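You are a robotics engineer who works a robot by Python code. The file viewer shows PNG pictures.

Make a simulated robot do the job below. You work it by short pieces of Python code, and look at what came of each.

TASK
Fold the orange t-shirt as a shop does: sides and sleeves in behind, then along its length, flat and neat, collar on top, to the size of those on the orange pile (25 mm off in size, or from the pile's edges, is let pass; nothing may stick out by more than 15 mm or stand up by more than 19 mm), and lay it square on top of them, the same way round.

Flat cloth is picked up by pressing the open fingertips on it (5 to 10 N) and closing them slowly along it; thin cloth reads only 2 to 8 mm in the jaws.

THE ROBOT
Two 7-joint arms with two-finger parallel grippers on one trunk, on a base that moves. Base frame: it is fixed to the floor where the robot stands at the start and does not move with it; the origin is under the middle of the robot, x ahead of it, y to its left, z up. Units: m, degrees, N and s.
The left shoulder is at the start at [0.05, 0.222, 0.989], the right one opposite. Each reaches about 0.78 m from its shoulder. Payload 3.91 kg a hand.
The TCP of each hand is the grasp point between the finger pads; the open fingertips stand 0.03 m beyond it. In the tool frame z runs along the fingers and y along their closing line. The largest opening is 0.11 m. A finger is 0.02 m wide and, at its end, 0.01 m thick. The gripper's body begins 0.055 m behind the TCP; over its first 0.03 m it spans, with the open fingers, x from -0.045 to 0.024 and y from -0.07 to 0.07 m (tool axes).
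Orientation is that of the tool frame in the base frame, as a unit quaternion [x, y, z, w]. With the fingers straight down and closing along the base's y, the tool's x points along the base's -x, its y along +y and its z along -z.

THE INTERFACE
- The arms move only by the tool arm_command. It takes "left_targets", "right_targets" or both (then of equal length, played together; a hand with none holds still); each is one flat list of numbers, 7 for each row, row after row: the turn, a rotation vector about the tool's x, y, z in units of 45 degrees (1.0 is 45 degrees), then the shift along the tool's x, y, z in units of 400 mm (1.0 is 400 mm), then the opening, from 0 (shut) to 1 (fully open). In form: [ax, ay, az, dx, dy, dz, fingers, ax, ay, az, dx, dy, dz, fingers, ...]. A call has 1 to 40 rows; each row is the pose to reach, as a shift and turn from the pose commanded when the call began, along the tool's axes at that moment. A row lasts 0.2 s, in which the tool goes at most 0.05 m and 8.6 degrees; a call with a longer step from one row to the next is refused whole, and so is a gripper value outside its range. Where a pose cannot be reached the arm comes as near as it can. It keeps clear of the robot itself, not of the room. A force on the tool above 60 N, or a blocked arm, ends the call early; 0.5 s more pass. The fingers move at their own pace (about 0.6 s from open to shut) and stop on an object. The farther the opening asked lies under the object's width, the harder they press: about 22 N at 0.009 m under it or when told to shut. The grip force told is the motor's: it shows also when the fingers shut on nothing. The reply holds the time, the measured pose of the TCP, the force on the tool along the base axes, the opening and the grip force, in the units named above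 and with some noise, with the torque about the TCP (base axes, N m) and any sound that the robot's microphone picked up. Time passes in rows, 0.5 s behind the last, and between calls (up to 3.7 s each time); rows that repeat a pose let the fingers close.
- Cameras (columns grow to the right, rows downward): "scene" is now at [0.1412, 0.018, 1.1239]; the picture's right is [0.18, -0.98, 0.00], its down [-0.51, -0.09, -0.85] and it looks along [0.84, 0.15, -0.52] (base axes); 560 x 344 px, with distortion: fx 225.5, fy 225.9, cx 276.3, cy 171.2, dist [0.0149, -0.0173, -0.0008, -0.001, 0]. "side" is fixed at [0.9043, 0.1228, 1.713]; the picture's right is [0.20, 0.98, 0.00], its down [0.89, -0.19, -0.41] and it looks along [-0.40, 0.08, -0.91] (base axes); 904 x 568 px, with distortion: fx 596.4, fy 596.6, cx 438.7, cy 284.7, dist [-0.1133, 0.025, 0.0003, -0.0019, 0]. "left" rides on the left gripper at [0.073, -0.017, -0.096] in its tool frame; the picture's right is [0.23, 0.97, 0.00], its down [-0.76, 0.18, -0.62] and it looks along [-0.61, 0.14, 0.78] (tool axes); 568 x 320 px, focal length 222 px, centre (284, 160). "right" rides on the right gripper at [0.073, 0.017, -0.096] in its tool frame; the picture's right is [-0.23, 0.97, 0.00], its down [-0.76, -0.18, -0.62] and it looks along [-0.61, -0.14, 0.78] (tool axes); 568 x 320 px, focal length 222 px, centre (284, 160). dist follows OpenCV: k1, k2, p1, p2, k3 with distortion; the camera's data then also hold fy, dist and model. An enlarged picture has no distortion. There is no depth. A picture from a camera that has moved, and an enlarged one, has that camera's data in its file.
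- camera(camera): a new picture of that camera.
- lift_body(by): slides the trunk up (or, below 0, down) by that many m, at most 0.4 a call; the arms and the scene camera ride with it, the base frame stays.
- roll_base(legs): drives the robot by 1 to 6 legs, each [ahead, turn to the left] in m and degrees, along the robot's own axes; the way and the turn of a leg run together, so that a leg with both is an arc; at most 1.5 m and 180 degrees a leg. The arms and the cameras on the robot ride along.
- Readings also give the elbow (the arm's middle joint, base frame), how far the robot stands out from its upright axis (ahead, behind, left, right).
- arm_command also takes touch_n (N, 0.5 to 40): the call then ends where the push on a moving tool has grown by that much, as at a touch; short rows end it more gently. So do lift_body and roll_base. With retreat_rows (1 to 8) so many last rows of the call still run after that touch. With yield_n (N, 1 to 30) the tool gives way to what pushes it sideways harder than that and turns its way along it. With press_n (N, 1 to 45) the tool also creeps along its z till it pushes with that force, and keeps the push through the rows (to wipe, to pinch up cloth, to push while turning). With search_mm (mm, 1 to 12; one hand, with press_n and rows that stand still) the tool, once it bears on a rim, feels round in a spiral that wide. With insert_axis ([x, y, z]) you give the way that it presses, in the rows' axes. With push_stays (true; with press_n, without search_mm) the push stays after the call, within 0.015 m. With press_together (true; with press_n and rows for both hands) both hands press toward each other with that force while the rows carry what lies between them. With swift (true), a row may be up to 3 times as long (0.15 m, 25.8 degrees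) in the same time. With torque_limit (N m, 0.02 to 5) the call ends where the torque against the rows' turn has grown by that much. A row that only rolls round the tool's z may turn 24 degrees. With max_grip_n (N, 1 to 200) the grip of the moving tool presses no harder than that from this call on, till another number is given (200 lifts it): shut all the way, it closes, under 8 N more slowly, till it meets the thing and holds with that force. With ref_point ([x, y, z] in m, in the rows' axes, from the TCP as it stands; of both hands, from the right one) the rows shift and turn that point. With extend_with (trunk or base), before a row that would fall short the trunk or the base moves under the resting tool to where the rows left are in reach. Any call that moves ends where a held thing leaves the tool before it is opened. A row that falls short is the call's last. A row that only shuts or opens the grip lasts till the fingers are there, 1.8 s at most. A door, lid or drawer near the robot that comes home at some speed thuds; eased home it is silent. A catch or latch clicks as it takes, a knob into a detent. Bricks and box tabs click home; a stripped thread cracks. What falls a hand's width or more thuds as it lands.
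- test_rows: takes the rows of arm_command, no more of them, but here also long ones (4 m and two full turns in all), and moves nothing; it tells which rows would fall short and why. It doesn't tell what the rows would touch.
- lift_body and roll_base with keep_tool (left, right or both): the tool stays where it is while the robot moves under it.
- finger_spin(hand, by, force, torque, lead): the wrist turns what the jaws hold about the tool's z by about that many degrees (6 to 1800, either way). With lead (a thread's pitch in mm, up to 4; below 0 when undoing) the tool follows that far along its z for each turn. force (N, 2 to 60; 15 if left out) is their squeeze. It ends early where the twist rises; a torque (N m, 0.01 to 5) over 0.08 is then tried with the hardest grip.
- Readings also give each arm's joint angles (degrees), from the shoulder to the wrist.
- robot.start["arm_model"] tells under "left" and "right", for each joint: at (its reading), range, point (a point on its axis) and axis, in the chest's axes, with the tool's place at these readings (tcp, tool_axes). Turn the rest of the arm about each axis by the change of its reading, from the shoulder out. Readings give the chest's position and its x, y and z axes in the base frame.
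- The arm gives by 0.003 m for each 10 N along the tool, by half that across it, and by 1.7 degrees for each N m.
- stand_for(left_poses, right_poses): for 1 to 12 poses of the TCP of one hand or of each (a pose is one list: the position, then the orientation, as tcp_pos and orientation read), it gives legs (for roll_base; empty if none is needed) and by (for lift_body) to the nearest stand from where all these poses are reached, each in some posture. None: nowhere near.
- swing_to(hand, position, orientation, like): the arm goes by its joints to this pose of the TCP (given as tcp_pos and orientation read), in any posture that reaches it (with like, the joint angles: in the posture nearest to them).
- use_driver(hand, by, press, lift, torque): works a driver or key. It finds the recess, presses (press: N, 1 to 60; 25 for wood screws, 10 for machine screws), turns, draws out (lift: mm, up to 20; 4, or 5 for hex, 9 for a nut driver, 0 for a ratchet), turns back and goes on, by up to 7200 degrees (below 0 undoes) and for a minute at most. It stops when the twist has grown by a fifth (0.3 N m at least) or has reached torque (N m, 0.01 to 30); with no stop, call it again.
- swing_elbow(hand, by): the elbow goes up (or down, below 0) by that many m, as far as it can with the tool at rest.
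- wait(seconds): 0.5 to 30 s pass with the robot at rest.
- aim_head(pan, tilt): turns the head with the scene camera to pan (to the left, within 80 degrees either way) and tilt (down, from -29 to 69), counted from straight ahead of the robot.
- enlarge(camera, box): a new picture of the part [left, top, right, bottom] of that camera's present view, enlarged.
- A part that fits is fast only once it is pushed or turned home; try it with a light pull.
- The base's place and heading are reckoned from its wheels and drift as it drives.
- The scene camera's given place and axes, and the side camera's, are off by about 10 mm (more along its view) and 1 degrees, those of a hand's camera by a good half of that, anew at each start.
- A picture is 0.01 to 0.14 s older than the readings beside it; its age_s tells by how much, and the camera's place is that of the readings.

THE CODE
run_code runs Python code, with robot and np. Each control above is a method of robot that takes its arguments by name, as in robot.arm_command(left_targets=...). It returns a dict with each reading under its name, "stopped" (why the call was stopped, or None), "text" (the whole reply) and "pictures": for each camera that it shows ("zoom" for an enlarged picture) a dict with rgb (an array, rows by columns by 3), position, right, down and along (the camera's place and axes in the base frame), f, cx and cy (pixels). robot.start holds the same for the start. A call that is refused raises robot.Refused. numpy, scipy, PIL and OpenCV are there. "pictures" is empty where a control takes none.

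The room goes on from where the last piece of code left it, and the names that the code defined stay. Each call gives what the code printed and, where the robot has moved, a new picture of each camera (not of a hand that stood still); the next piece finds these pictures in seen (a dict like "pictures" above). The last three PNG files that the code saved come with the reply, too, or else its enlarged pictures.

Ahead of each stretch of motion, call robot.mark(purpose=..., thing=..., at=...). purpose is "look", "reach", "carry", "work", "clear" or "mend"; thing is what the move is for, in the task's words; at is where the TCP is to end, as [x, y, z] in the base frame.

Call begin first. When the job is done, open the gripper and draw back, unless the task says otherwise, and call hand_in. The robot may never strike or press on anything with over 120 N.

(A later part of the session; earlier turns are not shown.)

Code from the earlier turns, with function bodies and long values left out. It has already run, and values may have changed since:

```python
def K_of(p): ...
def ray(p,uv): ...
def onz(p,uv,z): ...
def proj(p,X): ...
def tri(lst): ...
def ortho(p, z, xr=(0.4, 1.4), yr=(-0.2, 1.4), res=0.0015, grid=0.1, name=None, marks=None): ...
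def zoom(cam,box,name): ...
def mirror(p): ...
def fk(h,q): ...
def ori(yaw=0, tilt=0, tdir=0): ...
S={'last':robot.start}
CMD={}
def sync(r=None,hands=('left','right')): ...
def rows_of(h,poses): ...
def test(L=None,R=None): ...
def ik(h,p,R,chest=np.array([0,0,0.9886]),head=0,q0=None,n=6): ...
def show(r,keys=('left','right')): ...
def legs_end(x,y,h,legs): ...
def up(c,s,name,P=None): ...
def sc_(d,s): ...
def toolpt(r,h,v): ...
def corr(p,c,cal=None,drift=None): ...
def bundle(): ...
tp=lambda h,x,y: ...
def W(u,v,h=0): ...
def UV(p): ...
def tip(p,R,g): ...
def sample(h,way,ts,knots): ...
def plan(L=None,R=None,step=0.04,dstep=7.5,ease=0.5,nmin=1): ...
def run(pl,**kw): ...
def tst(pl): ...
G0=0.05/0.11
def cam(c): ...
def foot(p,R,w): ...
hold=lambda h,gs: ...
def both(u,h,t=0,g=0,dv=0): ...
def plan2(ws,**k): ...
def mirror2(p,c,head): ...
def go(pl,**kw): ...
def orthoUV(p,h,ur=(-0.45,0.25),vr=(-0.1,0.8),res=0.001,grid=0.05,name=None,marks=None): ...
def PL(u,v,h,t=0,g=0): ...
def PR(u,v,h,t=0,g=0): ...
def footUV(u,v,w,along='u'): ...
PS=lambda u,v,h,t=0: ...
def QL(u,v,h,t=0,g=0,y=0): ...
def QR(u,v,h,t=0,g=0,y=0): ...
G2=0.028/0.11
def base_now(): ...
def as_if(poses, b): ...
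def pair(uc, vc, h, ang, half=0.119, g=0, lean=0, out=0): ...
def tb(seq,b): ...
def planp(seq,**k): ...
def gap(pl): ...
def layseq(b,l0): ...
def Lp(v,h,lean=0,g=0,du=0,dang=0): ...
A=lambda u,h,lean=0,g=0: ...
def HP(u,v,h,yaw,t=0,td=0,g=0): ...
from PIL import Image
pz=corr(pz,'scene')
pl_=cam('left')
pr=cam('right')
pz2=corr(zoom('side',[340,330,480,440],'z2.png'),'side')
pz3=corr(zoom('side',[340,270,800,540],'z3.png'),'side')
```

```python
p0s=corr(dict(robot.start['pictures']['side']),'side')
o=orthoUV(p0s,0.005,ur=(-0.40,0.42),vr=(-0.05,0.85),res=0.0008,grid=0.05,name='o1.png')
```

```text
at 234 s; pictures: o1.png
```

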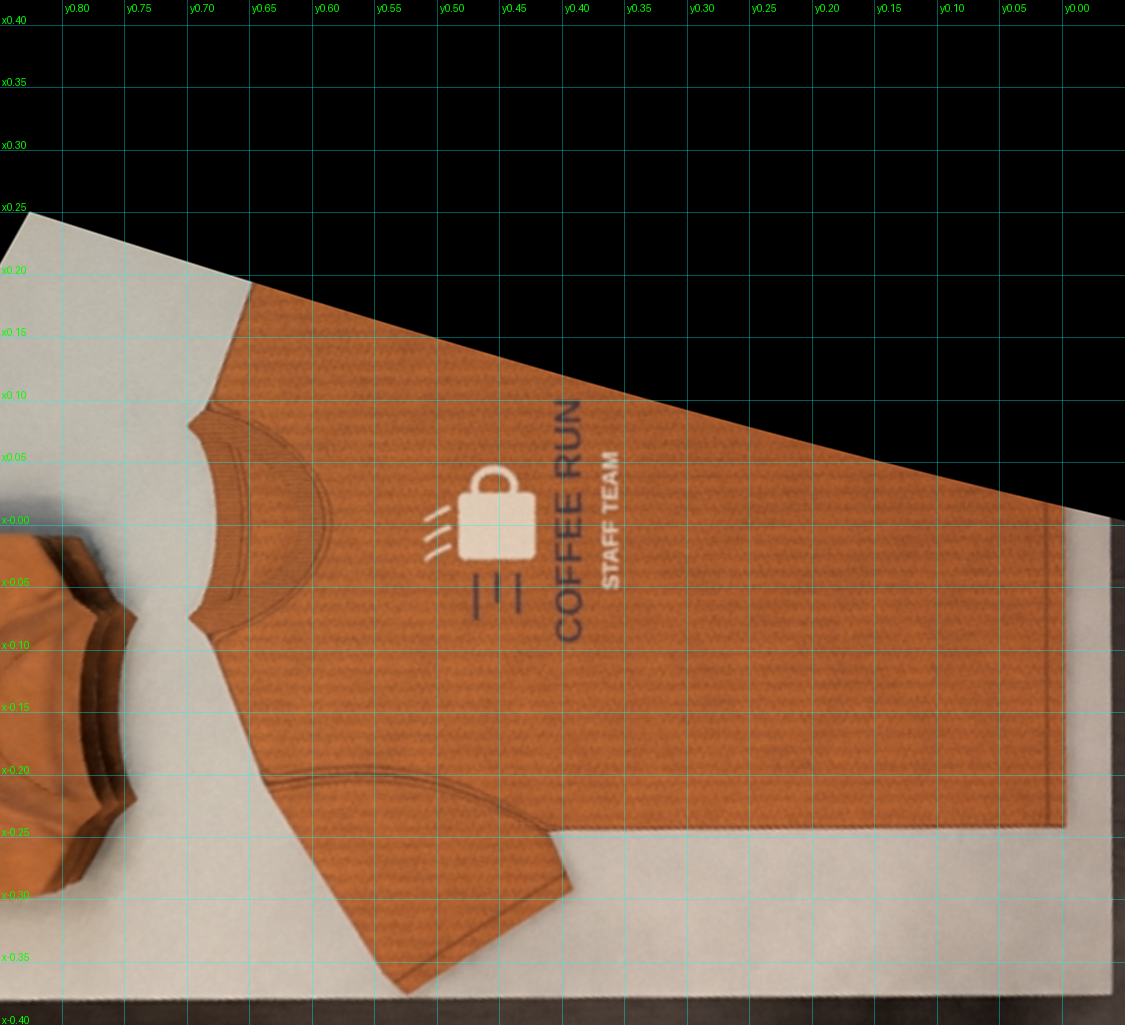

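```python
robot.mark(purpose='mend',thing='orange t-shirt',at=list(W(-0.238,0.1025,0.04)))
r=robot.lift_body(by=-0.15,keep_tool='both');show(r);sync(r)
print(base_now(),[UV(CMD[h][0]+CMD[h][1].apply([0,0,0.03])) for h in CMD])
pl=plan(R=[HP(-0.245,0.108,0.06,-164,6,108,G2),HP(-0.238,0.1025,0.028,-162,8,108,G2)])
r=go(pl)
pr=cam('right')
o=orthoUV(pr,0.007,ur=(-0.30,-0.16),vr=(0.04,0.18),res=0.0002,grid=0.01,name='o1.png')
```

```text
t 236.8 stopped: None | base [0.1904, 0.261, 2.2] chest [0.1894, 0.2633, 1.0653]
  left [0.8075, 0.522, 1.0944] F [-0.2, -2.5, 0.5] w 0.0033 g 22.1 q [118.7, 30.6, -103.7, 60.7, -83.1, 78.6, -40.8]
  right [0.5855, 0.1152, 0.9381] F [0.3, 0.2, -1.0] w 0.0274 g 0.1 q [117.2, 44.0, -110.1, 114.4, -72.5, 81.6, 60.9]
[-0.6904  0.3199  0.5   ] [array([-0.0507,  0.5604,  0.291 ]), array([-0.2988,  0.1603,  0.1311])]
t 238.1 stopped: None | base [0.1904, 0.261, 2.2] chest [0.1894, 0.2634, 1.0654]
  right [0.6491, 0.0544, 0.8335] F [-1.1, -0.8, 0.6] w 0.0274 g 0.2 q [100.6, 49.7, -112.6, 98.1, -77.7, 71.5, 26.6]
   ["right joints allow a turn about the tool's z of: [150.0, -200.0]", 'stops so far: 1']
at 238 s; pictures: scene, right, side, o1.png
```

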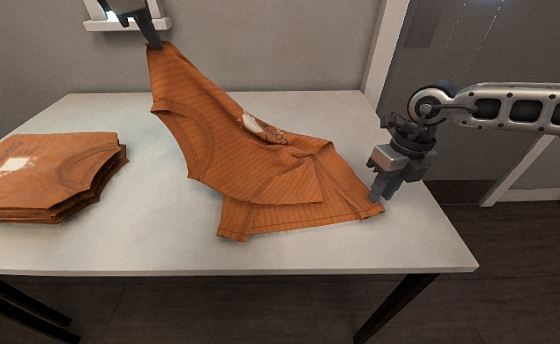

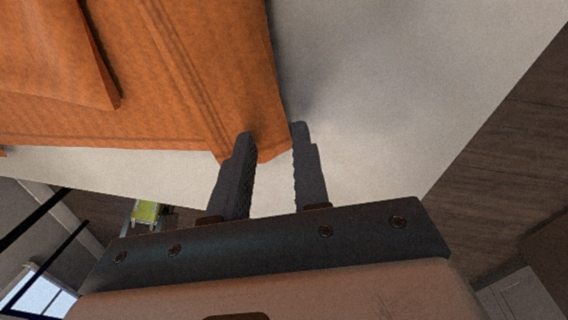

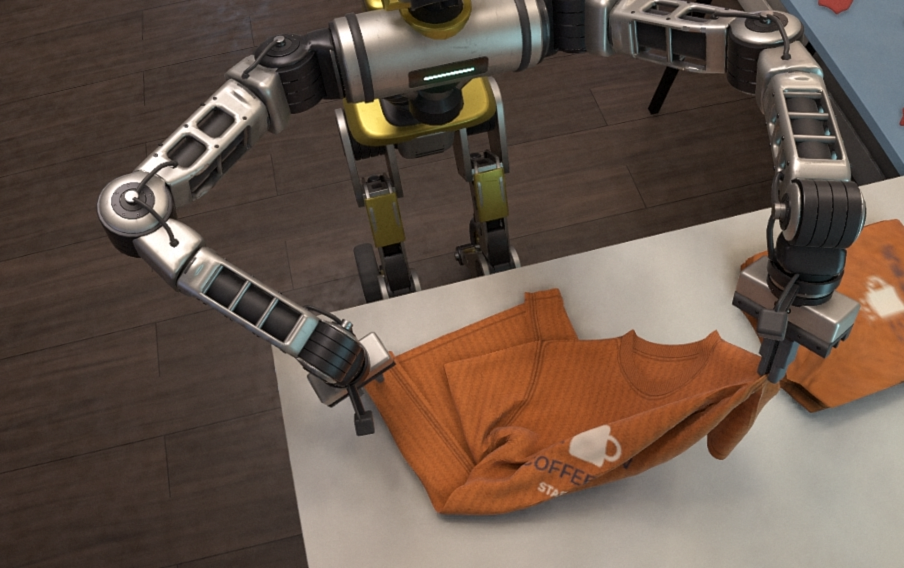

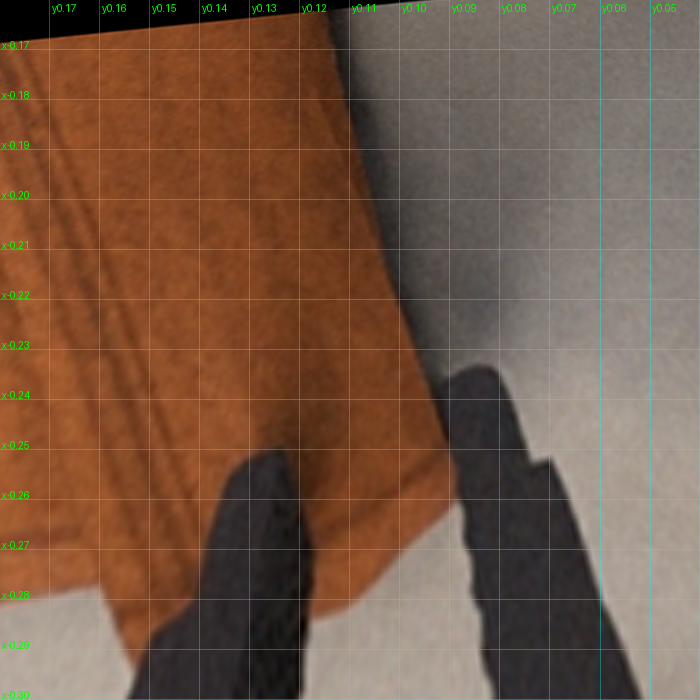

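```python
r=go(plan(R=[HP(-0.2385,0.1035,0.016,-162,8,108,G2)],step=0.01))
r=run({'right':hold('right',[G2]*8)},press_n=6)
print(UV(CMD['right'][0]+CMD['right'][1].apply([0,0,0.03])))
r=run({'right':hold('right',list(np.linspace(G2,0,7)[1:])+[0,0])},press_n=6)
print(UV(CMD['right'][0]+CMD['right'][1].apply([0,0,0.03])))
```

```text
t 239.0 stopped: None | base [0.1904, 0.261, 2.2] chest [0.1894, 0.2633, 1.0654]
  right [0.6484, 0.0552, 0.8217] F [-0.4, -0.4, 0.5] w 0.0274 g 0.1 q [99.3, 49.4, -113.0, 98.1, -78.9, 70.0, 27.0]
   ["right joints allow a turn about the tool's z of: [150.0, -200.0]", 'stops so far: 1']
t 240.7 stopped: None | base [0.1904, 0.261, 2.2] chest [0.1889, 0.2635, 1.0654]
  right [0.6484, 0.0567, 0.8133] F [-1.8, -0.3, 7.4] w 0.0271 g 0.0 q [98.1, 49.0, -113.2, 97.7, -79.7, 69.0, 27.3]
  synced right [-0.0005  0.0003 -0.0094]
   ["right joints allow a turn about the tool's z of: [150.0, -200.0]", 'stops so far: 1']
[-0.2391  0.1035  0.0066]
t 248.1 stopped: None | base [0.1904, 0.261, 2.2] chest [0.1891, 0.2635, 1.0654]
  right [0.6483, 0.0578, 0.8131] F [0.3, 0.1, 6.1] w 0.0063 g 5.5 q [98.0, 49.2, -113.0, 97.9, -79.6, 68.6, 27.3]
  synced right [-0.0001  0.0011 -0.0002]
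   ["right joints allow a turn about the tool's z of: [150.0, -200.0]", 'stops so far: 1']
[-0.239   0.1049  0.0064]
at 248 s; pictures: scene, right, side
```

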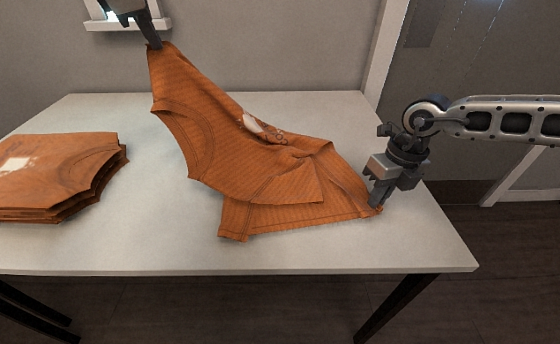

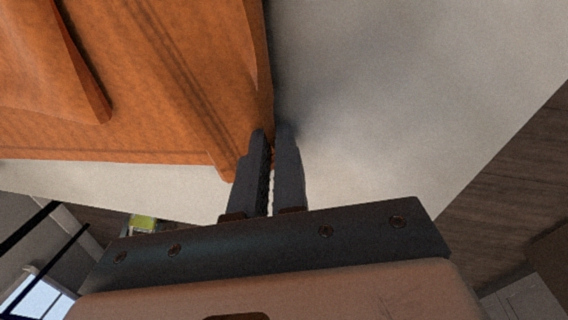

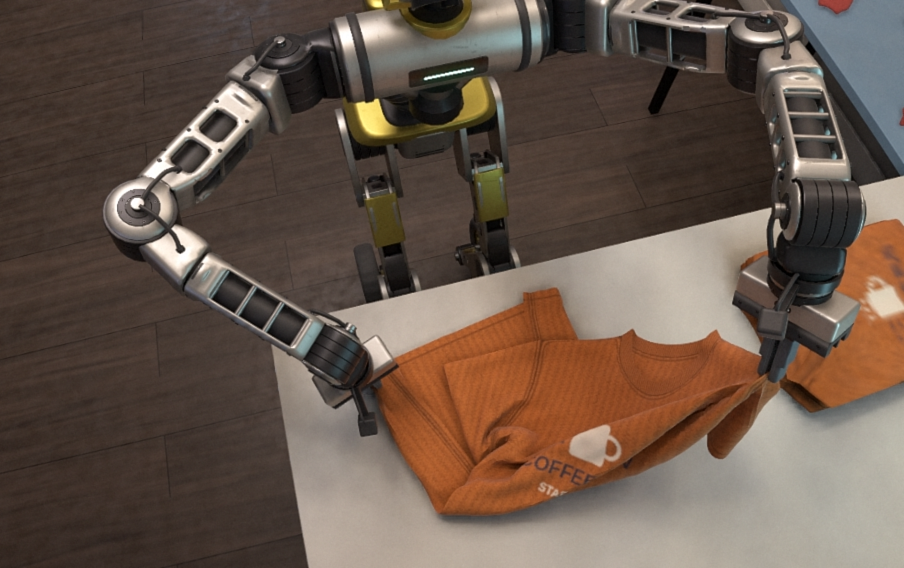

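```python
pl=plan(L=[HP(-0.035,0.585,0.275,112,28,0),HP(0.01,0.649,0.21,118,33,5),HP(0.021,0.737,0.075,125,36,15)],
        R=[HP(-0.239,0.102,0.028,-160,6,108),HP(-0.235,0.06,0.035,-154,3,108),HP(-0.23,0.03,0.035,-150,0,108)],step=0.03)
r=go(pl)
pz3=corr(zoom('side',[340,270,800,540],'z3.png'),'side')
o=orthoUV(pz3,0.006,ur=(-0.40,0.15),vr=(0.0,0.8),res=0.0008,grid=0.05,name='o2.png')
```

```text
t 250.8 stopped: None | base [0.1904, 0.261, 2.2] chest [0.1894, 0.2633, 1.0654]
  left [0.8719, 0.695, 0.8747] F [0.8, -5.3, 0.1] w 0.0033 g 21.5 q [91.8, 35.4, -106.3, 40.2, -91.0, 47.8, -45.9]
  right [0.6581, -0.013, 0.8389] F [-0.7, 2.6, -1.2] w 0.0026 g 22.1 q [102.2, 55.3, -113.4, 97.2, -84.5, 76.4, 10.3]
   ["left joints allow a turn about the tool's z of: [120.0, -220.0]", "right joints allow a turn about the tool's z of: [160.0, -180.0]", 'stops so far: 1']
at 251 s; pictures: scene, right, left, side, z3.png, o2.png
```

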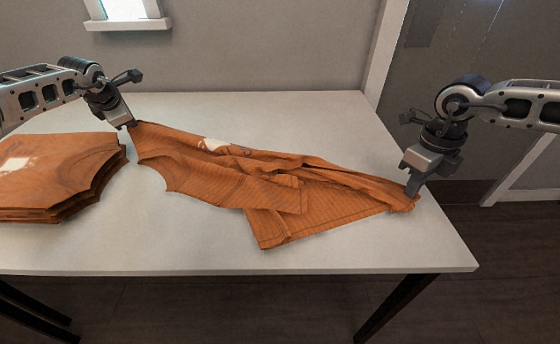

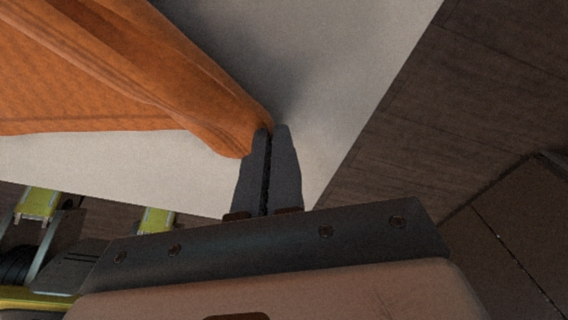

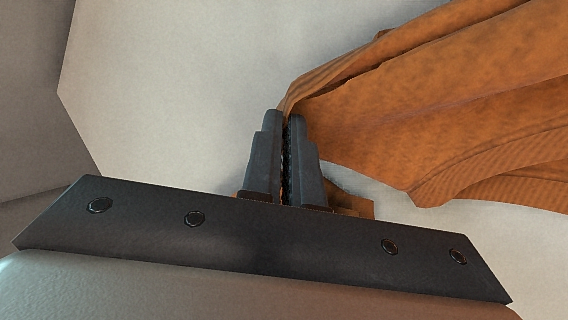

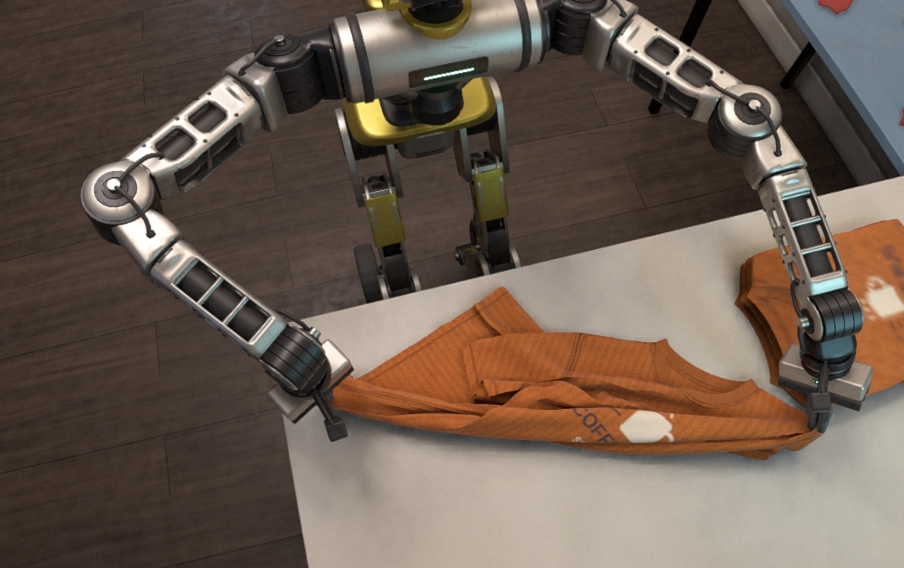

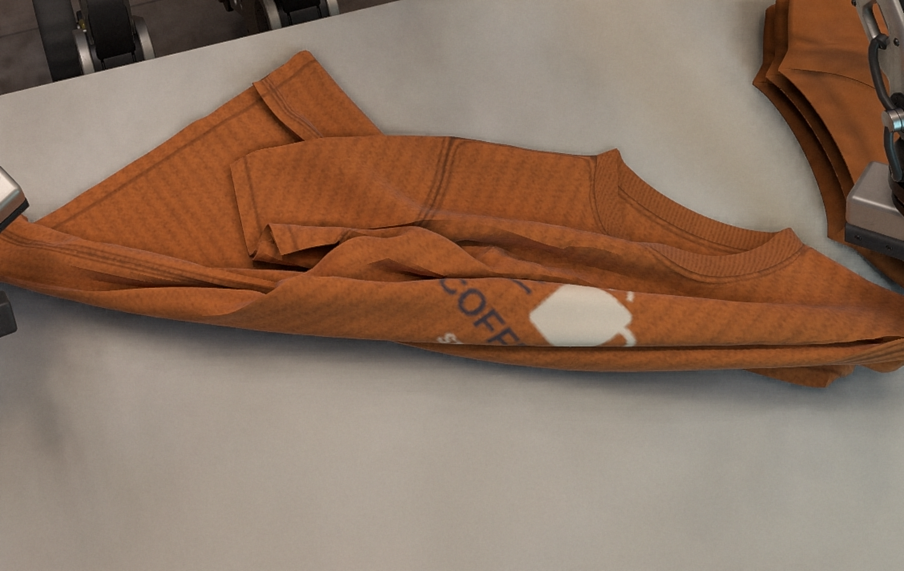

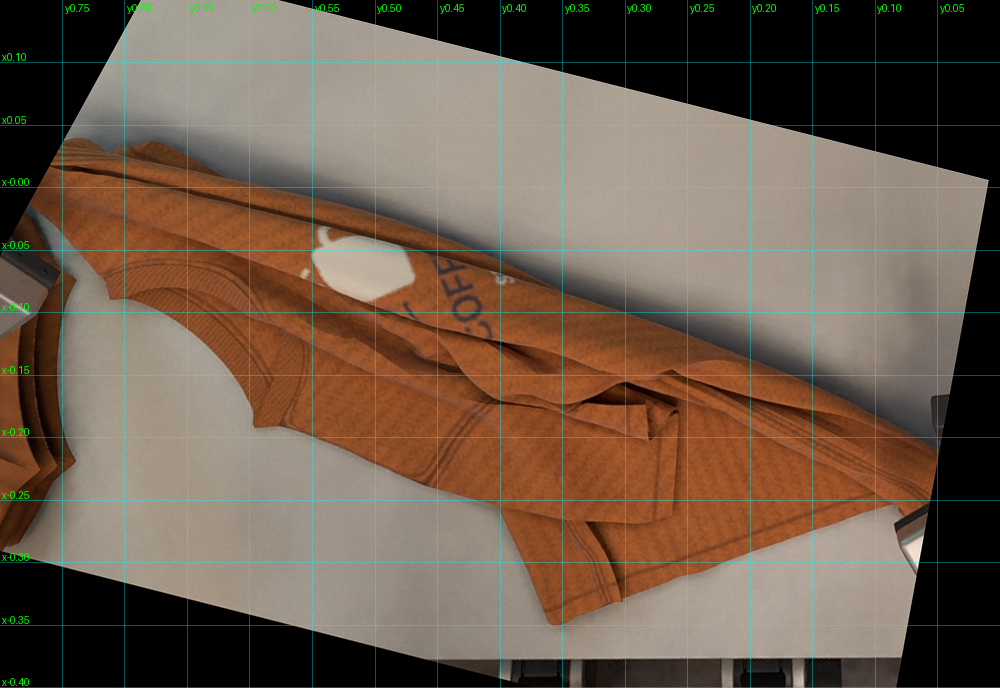

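```python
robot.mark(purpose='mend',thing='orange t-shirt',at=list(W(-0.189,0.508,0.04)))
pl=plan(L=[HP(0.013,0.715,0.04,125,34,15)],step=0.02)
pl['left']+= [(pl['left'][-1][0],pl['left'][-1][1],G0)]*2
r=go(pl)
pl=plan(L=[HP(0.0,0.715,0.10,127,28,15,G0),HP(-0.08,0.64,0.115,132,14,15,G0),HP(-0.175,0.525,0.07,137,2,15,G0),HP(-0.189,0.508,0.04,137.6,0,0,G0)])
r=go(pl)
pL=cam('left')
o=orthoUV(pL,0.005,ur=(-0.28,-0.08),vr=(0.41,0.63),res=0.0003,grid=0.01,name='o1.png')
pz=corr(zoom('scene',[130,120,290,240],'z.png'),'scene')
o=orthoUV(pz,0.005,ur=(-0.28,-0.08),vr=(0.41,0.63),res=0.0003,grid=0.01,name='o2.png')
```

```text
t 252.1 stopped: None | base [0.1904, 0.261, 2.2] chest [0.1894, 0.2634, 1.0654]
  left [0.8649, 0.6735, 0.8405] F [1.1, -3.1, 0.3] w 0.0502 g 0.0 q [89.5, 34.9, -107.8, 43.7, -93.3, 46.4, -39.9]
   ["left joints allow a turn about the tool's z of: [130.0, -210.0]", 'stops so far: 1']
t 254.9 stopped: None | base [0.1904, 0.2611, 2.2] chest [0.1893, 0.2634, 1.0625]
  left [0.6845, 0.4661, 0.8463] F [1.6, -1.7, 1.3] w 0.0502 g 0.0 q [101.4, 35.4, -112.1, 86.5, -79.5, 75.3, 5.0]
   ["left joints allow a turn about the tool's z of: [170.0, -170.0]", 'stops so far: 1']
at 255 s; pictures: scene, left, side, o1.png, z.png, o2.png
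```

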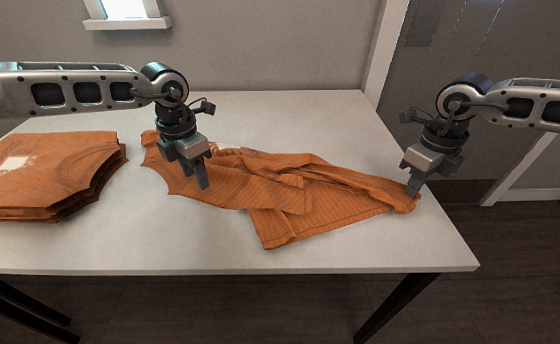

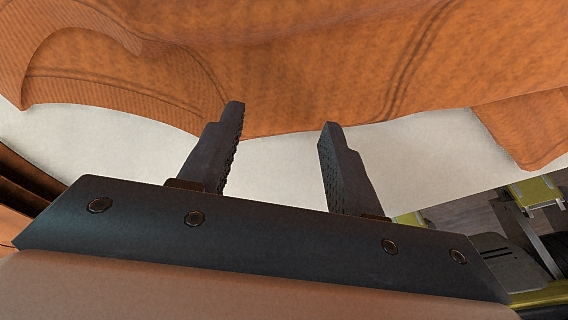

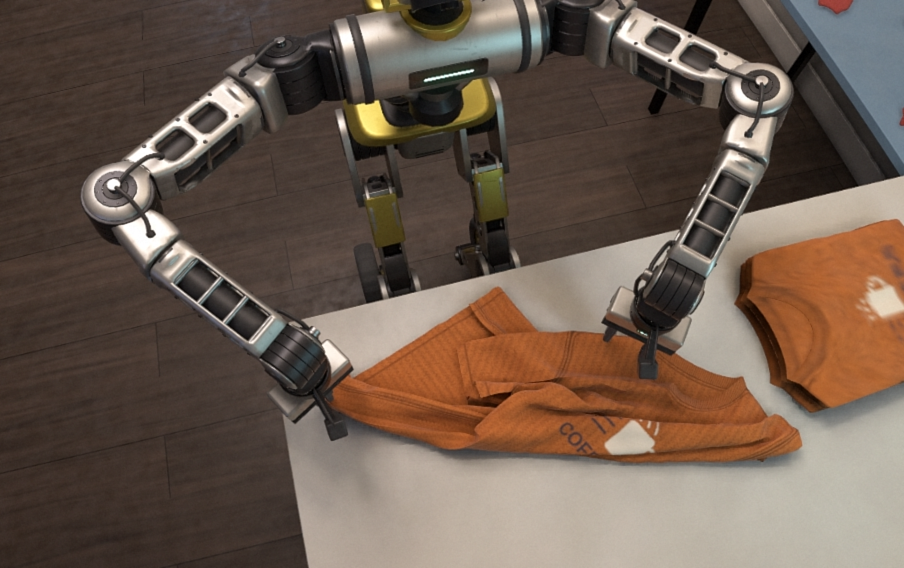

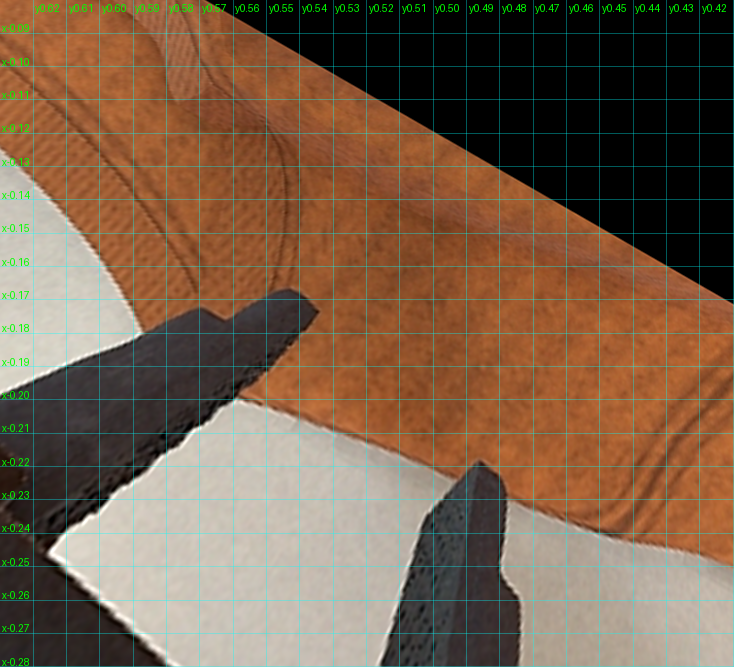

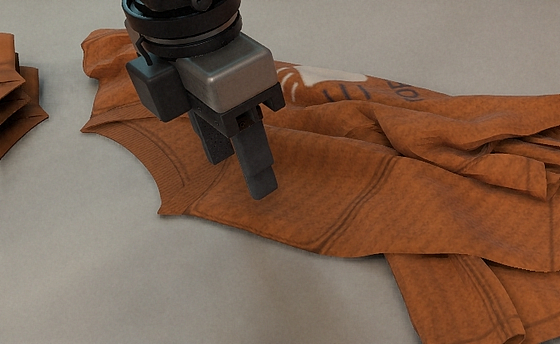

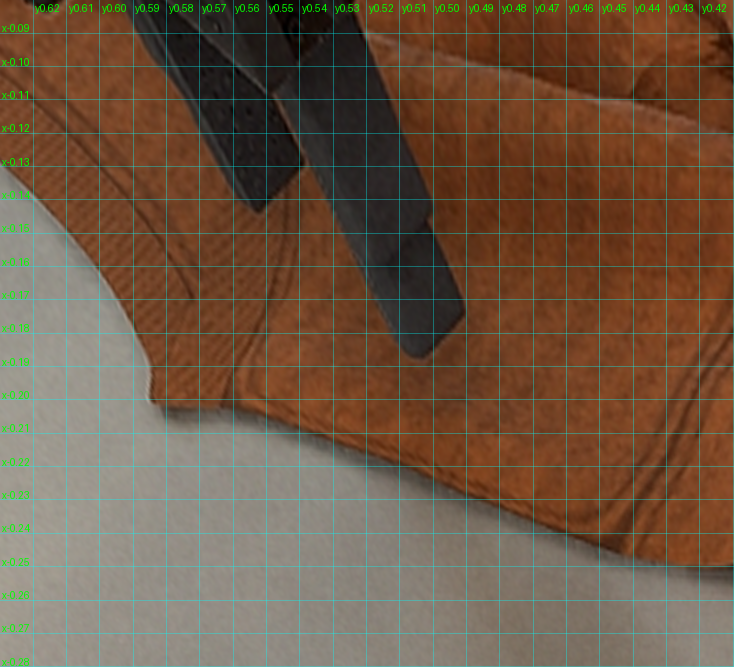

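```python
r=go(plan(L=[HP(-0.194,0.4995,0.011,139.4,0,0,G0)],step=0.015))
r=run({'left':hold('left',[G0]*7)},press_n=7)
print(UV(CMD['left'][0]+CMD['left'][1].apply([0,0,0.03])))
r=run({'left':hold('left',list(np.linspace(G0,0,7)[1:])+[0])},press_n=7)
print(UV(CMD['left'][0]+CMD['left'][1].apply([0,0,0.03])))
z=zoom('scene',[130,120,290,240],'z.png')
```

```text
t 255.9 stopped: None | base [0.1904, 0.261, 2.2] chest [0.1894, 0.2633, 1.0625]
  left [0.6796, 0.4578, 0.8174] F [0.2, -0.8, 1.2] w 0.0502 g 0.0 q [98.4, 34.2, -113.0, 86.6, -81.4, 72.5, 8.5]
   ["left joints allow a turn about the tool's z of: [180.0, -170.0]", 'stops so far: 1']
t 257.5 stopped: None | base [0.1904, 0.261, 2.2] chest [0.1891, 0.2633, 1.0625]
  left [0.6799, 0.4574, 0.8123] F [-0.2, -1.1, 6.4] w 0.0502 g 0.1 q [97.8, 33.9, -113.2, 86.4, -81.8, 71.9, 8.6]
  synced left [-0.0004 -0.0001 -0.0057]
   ["left joints allow a turn about the tool's z of: [180.0, -160.0]", 'stops so far: 1']
[-0.1945  0.4994  0.0053]
t 260.3 stopped: None | base [0.1904, 0.261, 2.2] chest [0.1891, 0.2632, 1.0625]
  left [0.6805, 0.4571, 0.8122] F [2.0, -1.0, 6.7] w 0.004 g 18.1 q [97.7, 34.2, -113.1, 86.7, -82.2, 71.5, 8.7]
  synced left [ 0.0006 -0.0003 -0.0001]
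   ["left joints allow a turn about the tool's z of: [180.0, -160.0]", 'stops so far: 1']
[-0.1936  0.4989  0.0052]
at 260 s; pictures: scene, left, side, z.png
```

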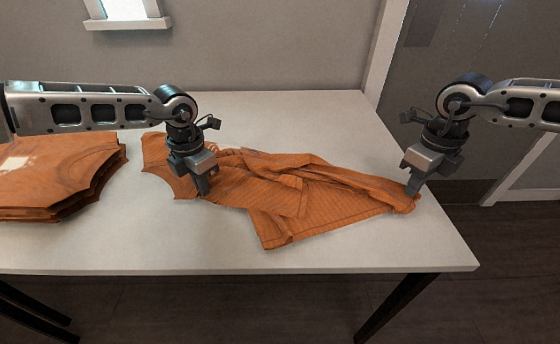

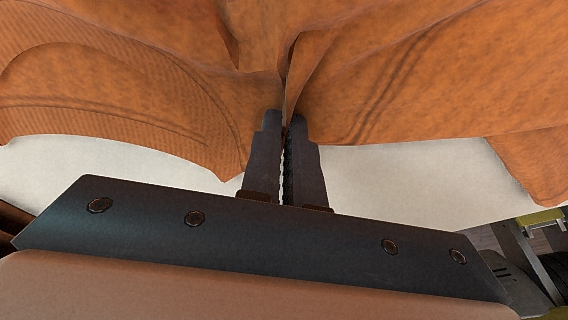

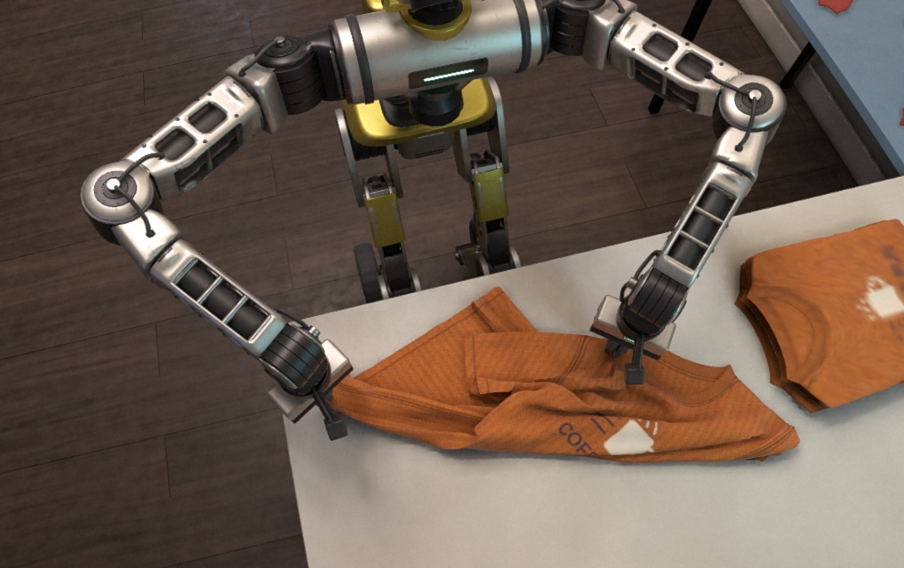

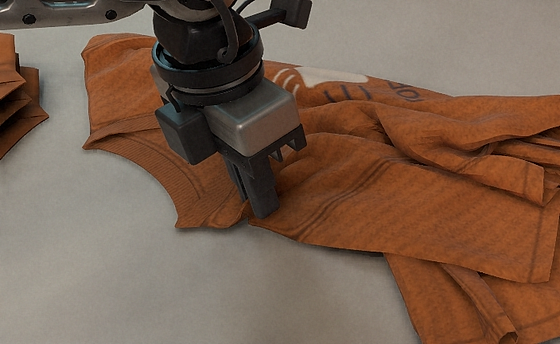

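```python
robot.mark(purpose='mend',thing='orange t-shirt',at=list(W(-0.09,0.615,0.48)))
pl=plan(L=[HP(-0.195,0.505,0.08,133,4,0),HP(-0.17,0.565,0.27,110,20,0),HP(-0.09,0.615,0.46,90,42,0)],
        R=[HP(-0.225,0.03,0.10,-140,4,0),HP(-0.18,0.027,0.27,-113,20,0),HP(-0.09,0.025,0.46,-90,42,0)],step=0.04)
r=go(pl)
if r: sync(r)
```

```text
t 263.5 stopped: None | base [0.1904, 0.261, 2.2] chest [0.1895, 0.2633, 1.0634]
  left [0.7632, 0.5752, 1.2553] F [1.0, -4.8, 0.6] w 0.004 g 18.2 q [131.9, 35.8, -95.4, 57.7, -86.8, 85.5, -68.7]
  right [0.7789, -0.0123, 1.2556] F [0.5, 1.5, -0.7] w 0.0026 g 22.3 q [132.0, 37.2, -94.6, 59.9, -88.4, 86.3, -67.3]
   ["left joints allow a turn about the tool's z of: [100.0, -240.0]", "right joints allow a turn about the tool's z of: [240.0, -100.0]", 'stops so far: 1']
at 264 s; pictures: scene, right, left, side
```

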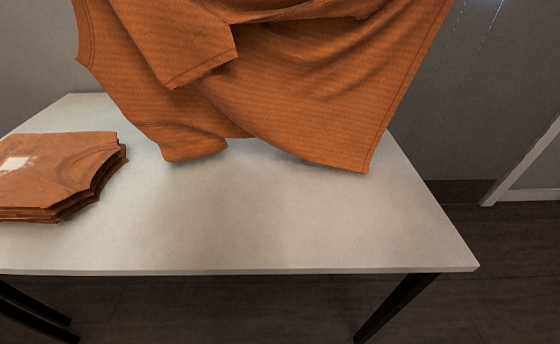

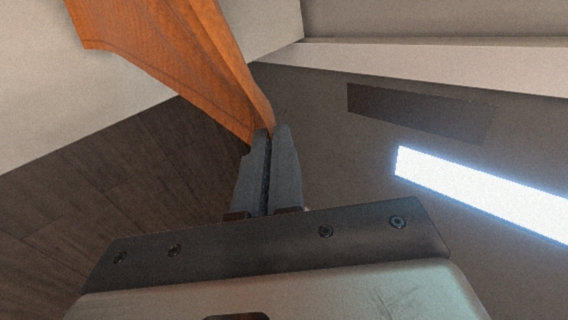

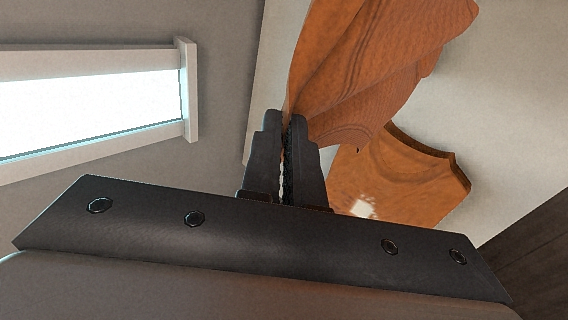

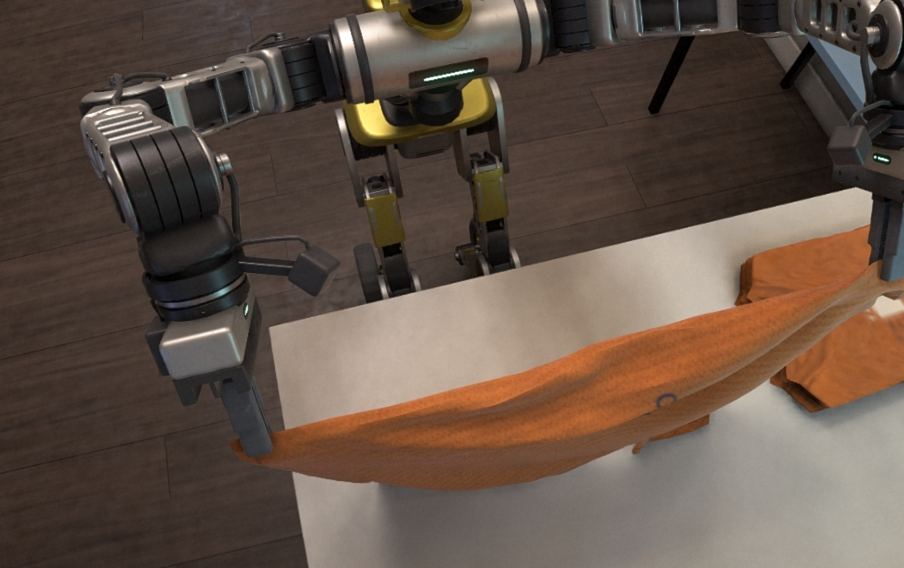

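```python
robot.mark(purpose='mend',thing='orange t-shirt',at=list(W(-0.385,0.025,0.05)))
Ls=[PL(-0.035,0.625,0.41,48),PL(-0.07,0.628,0.33,38),PL(-0.14,0.63,0.23,25),PL(-0.24,0.632,0.12,12),PL(-0.32,0.632,0.05,3),PL(-0.35,0.632,0.03,0)]
Rs=[PR(-0.035,0.024,0.40,48),PR(-0.075,0.024,0.32,38),PR(-0.15,0.024,0.22,25),PR(-0.255,0.024,0.11,12),PR(-0.345,0.024,0.042,3),PR(-0.383,0.024,0.02,0)]
pl=plan(L=Ls,R=Rs,step=0.035)
r=go(pl)
```

```text
t 267.8 stopped: None | base [0.1904, 0.261, 2.2] chest [0.1894, 0.2633, 1.0631]
  left [0.5203, 0.5843, 0.8365] F [1.1, -1.8, 1.6] w 0.004 g 18.0 q [105.4, 76.0, -114.9, 124.7, -92.5, 79.7, -42.1]
  right [0.5049, -0.0227, 0.8277] F [1.3, 1.2, -0.3] w 0.0026 g 21.8 q [104.6, 79.8, -116.3, 133.0, -96.1, 79.5, -36.7]
   ["left joints allow a turn about the tool's z of: [130.0, -210.0]", "right joints allow a turn about the tool's z of: [210.0, -130.0]", 'stops so far: 1']
at 268 s; pictures: scene, right, left, side
```

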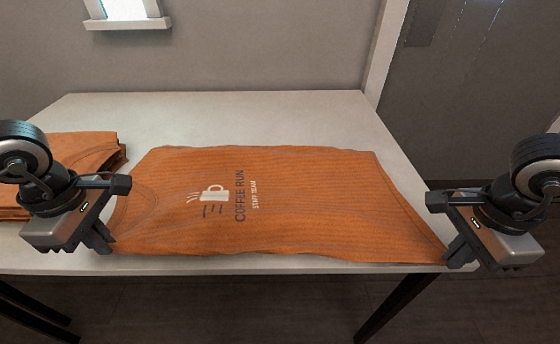

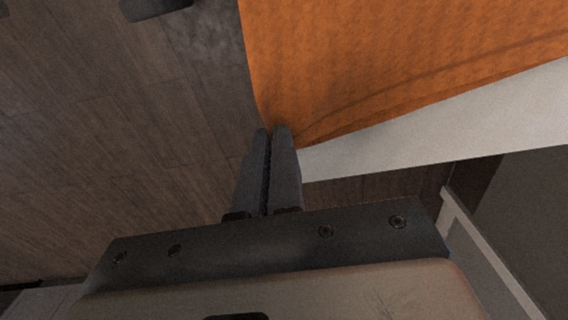

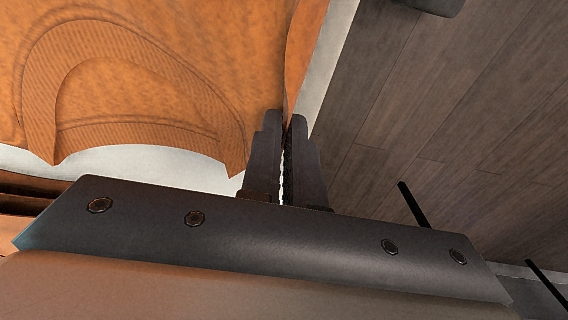

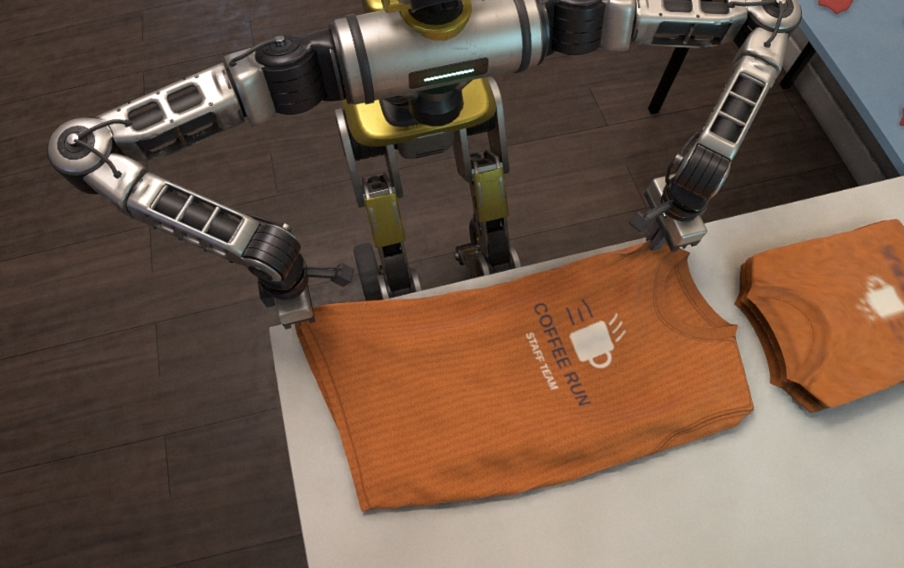

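```python
z=zoom('scene',[330,210,490,310],'z1.png')
z=zoom('scene',[90,200,330,300],'z2.png')
pz3=corr(zoom('side',[270,220,790,540],'z3.png'),'side')
o=orthoUV(pz3,0.006,ur=(-0.42,0.1),vr=(-0.05,0.8),res=0.0008,grid=0.05,name='o2.png')
Image.open('z1.png').save('a1.png');Image.open('z2.png').save('a2.png');Image.open('o2.png').save('a3.png')
```

```text
at 268 s; pictures: a1.png, a2.png, a3.png
```

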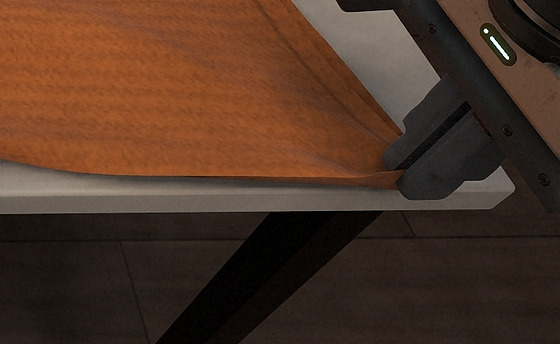

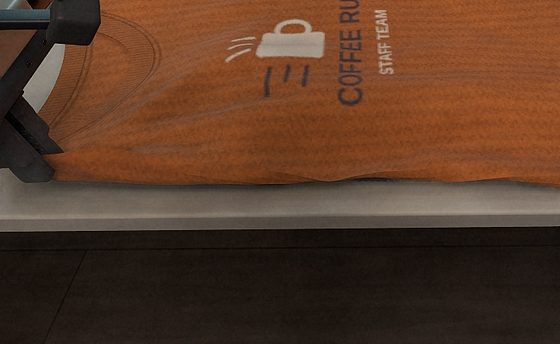

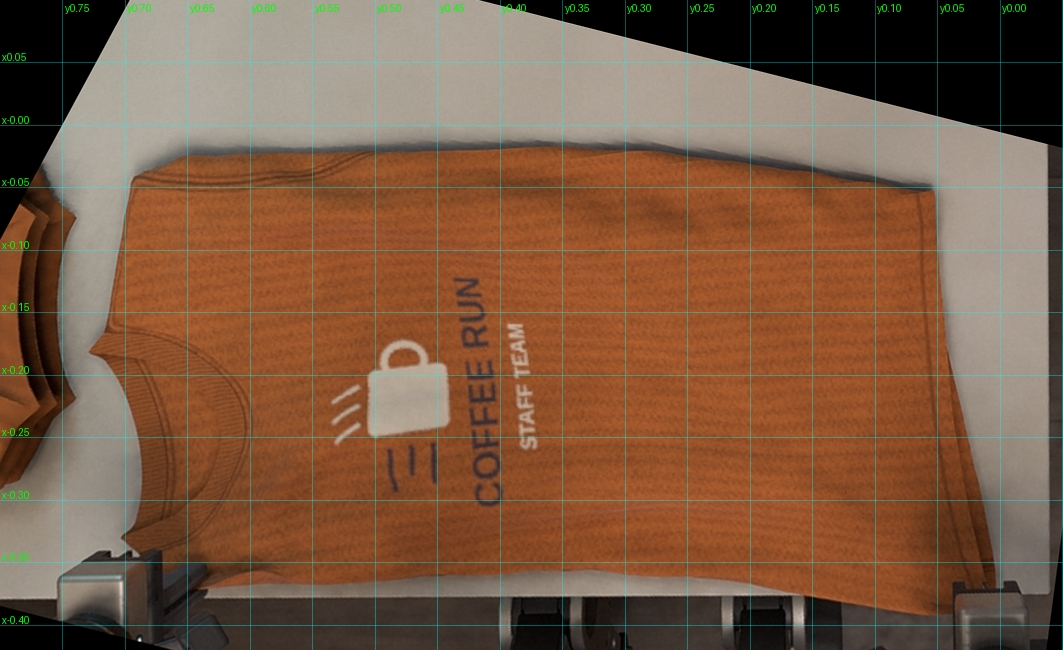

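```python
Ls=[PL(-0.372,0.632,0.08,0),PL(-0.405,0.632,0.12,0)]
Rs=[PR(-0.392,0.024,0.06,0),PR(-0.408,0.024,0.095,0)]
r=go(plan(L=Ls,R=Rs,step=0.03))
z=zoom('scene',[330,190,560,340],'z1.png')
```

```text
t 269.0 stopped: None | base [0.1904, 0.261, 2.2] chest [0.1895, 0.2634, 1.0631]
  left [0.4653, 0.5824, 0.9262] F [0.8, -0.4, 1.4] w 0.004 g 17.8 q [115.9, 85.5, -103.7, 135.7, -79.8, 96.9, -39.6]
  right [0.48, -0.0239, 0.9027] F [0.3, 0.1, -1.2] w 0.0026 g 21.4 q [113.0, 85.1, -106.2, 138.6, -83.4, 93.0, -36.4]
   ["left joints allow a turn about the tool's z of: [130.0, -210.0]", "right joints allow a turn about the tool's z of: [200.0, -130.0]", 'stops so far: 1']
at 269 s; pictures: scene, right, left, side, z1.png
```

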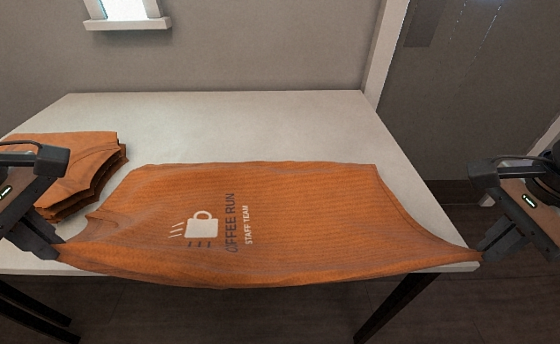

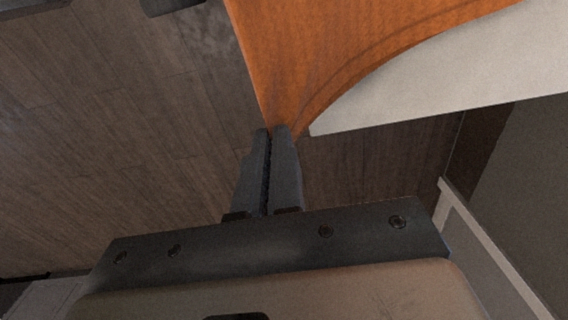

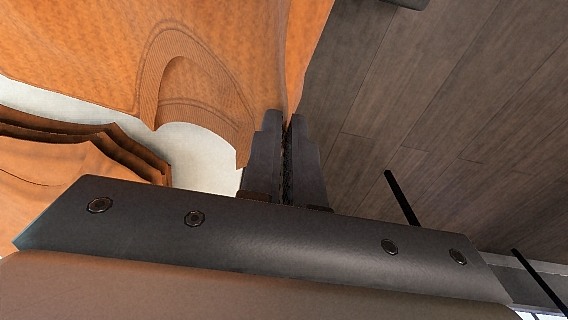

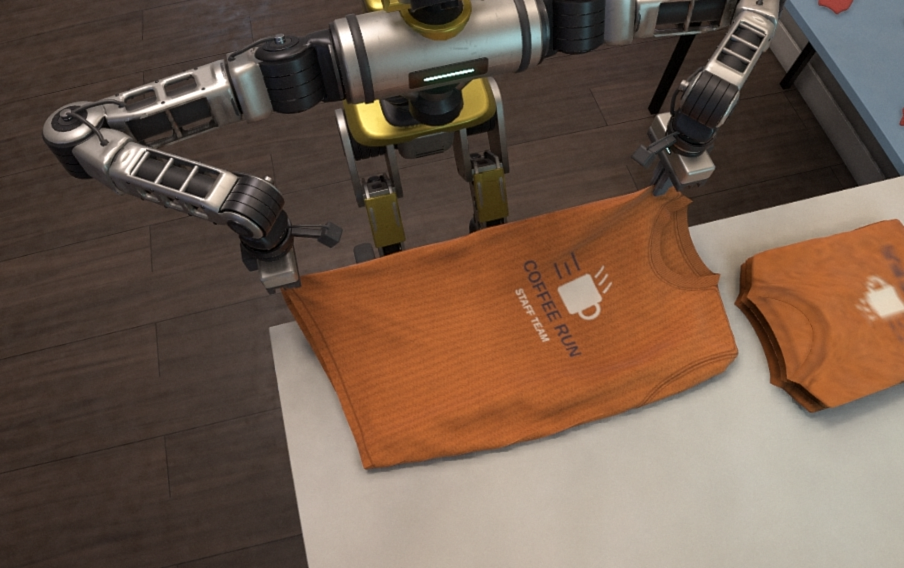

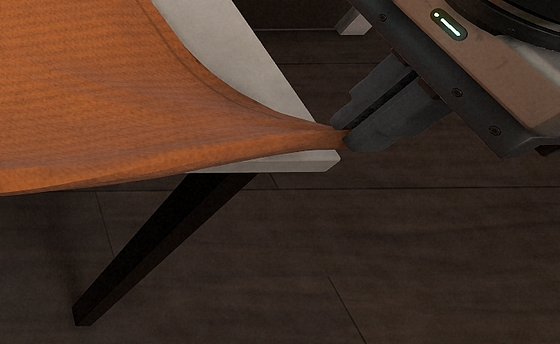

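```python
z=zoom('scene',[400,225,500,295],'z1.png')
z=zoom('right',[200,40,360,170],'z2.png')
pz3=corr(zoom('side',[270,180,760,490],'z3.png'),'side')
```

```text
at 269 s; pictures: z1.png, z2.png, z3.png
```

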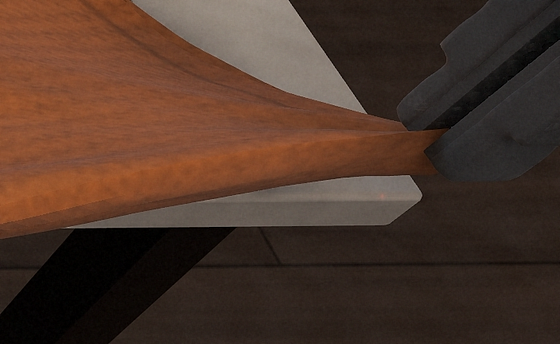

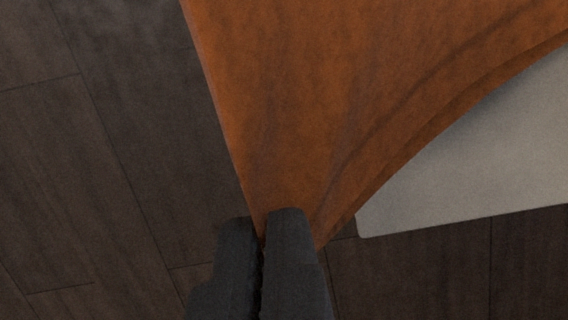

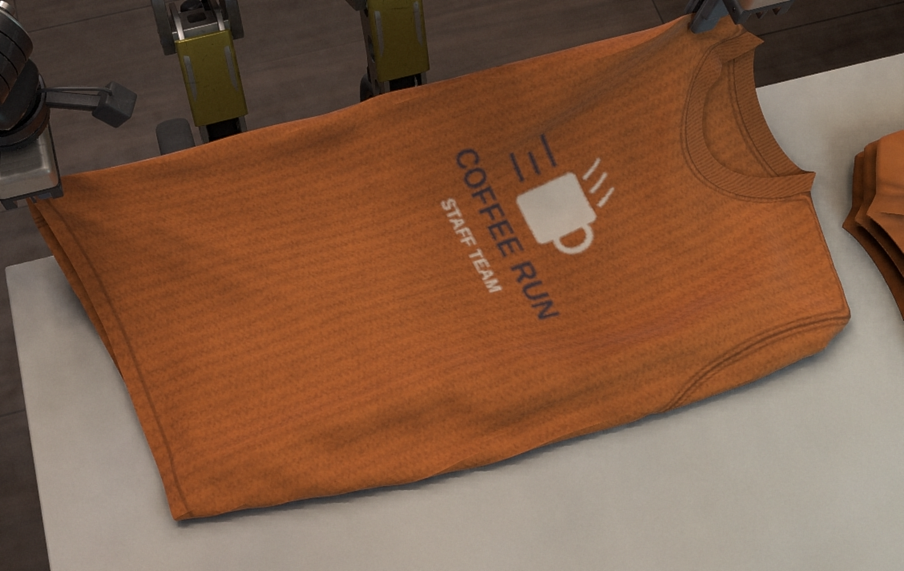

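```python
import cv2
from scipy.ndimage import gaussian_filter
def enh(fn,out,sx=6,sy=1.0,gain=14):
    a=np.array(Image.open(fn).convert('RGB')).astype(float);g=a[...,0]
    hp=gaussian_filter(g,(sy,sx))-gaussian_filter(g,(6,sx))
    Image.fromarray(np.clip(128+gain*hp,0,255).astype(np.uint8)).save(out)
a=np.array(Image.open('a3.png').convert('RGB')).astype(float)
# remove the grid lines
m=((a[...,1]>a[...,0]*0.62)&(a[...,2]>a[...,0]*0.45)).astype(np.uint8)
gm=np.zeros(m.shape,np.uint8)
for k in range(0,20):
    for off in(-1,0,1):
        y=int(round(k*62.5))+off; x=int(round(k*62.5))+off
        if 0<=y<gm.shape[0]: gm[y,:]=1
        if 0<=x<gm.shape[1]: gm[:,x]=1
b=cv2.inpaint(a.astype(np.uint8),gm,2,cv2.INPAINT_TELEA);Image.fromarray(b).save('tmp_.png')
enh('tmp_.png','e1.png',sx=5,gain=30)
enh('z3.png','e2.png',sx=2,sy=1.2,gain=30)
```

```text
at 269 s; pictures: tmp_.png, e1.png, e2.png
```

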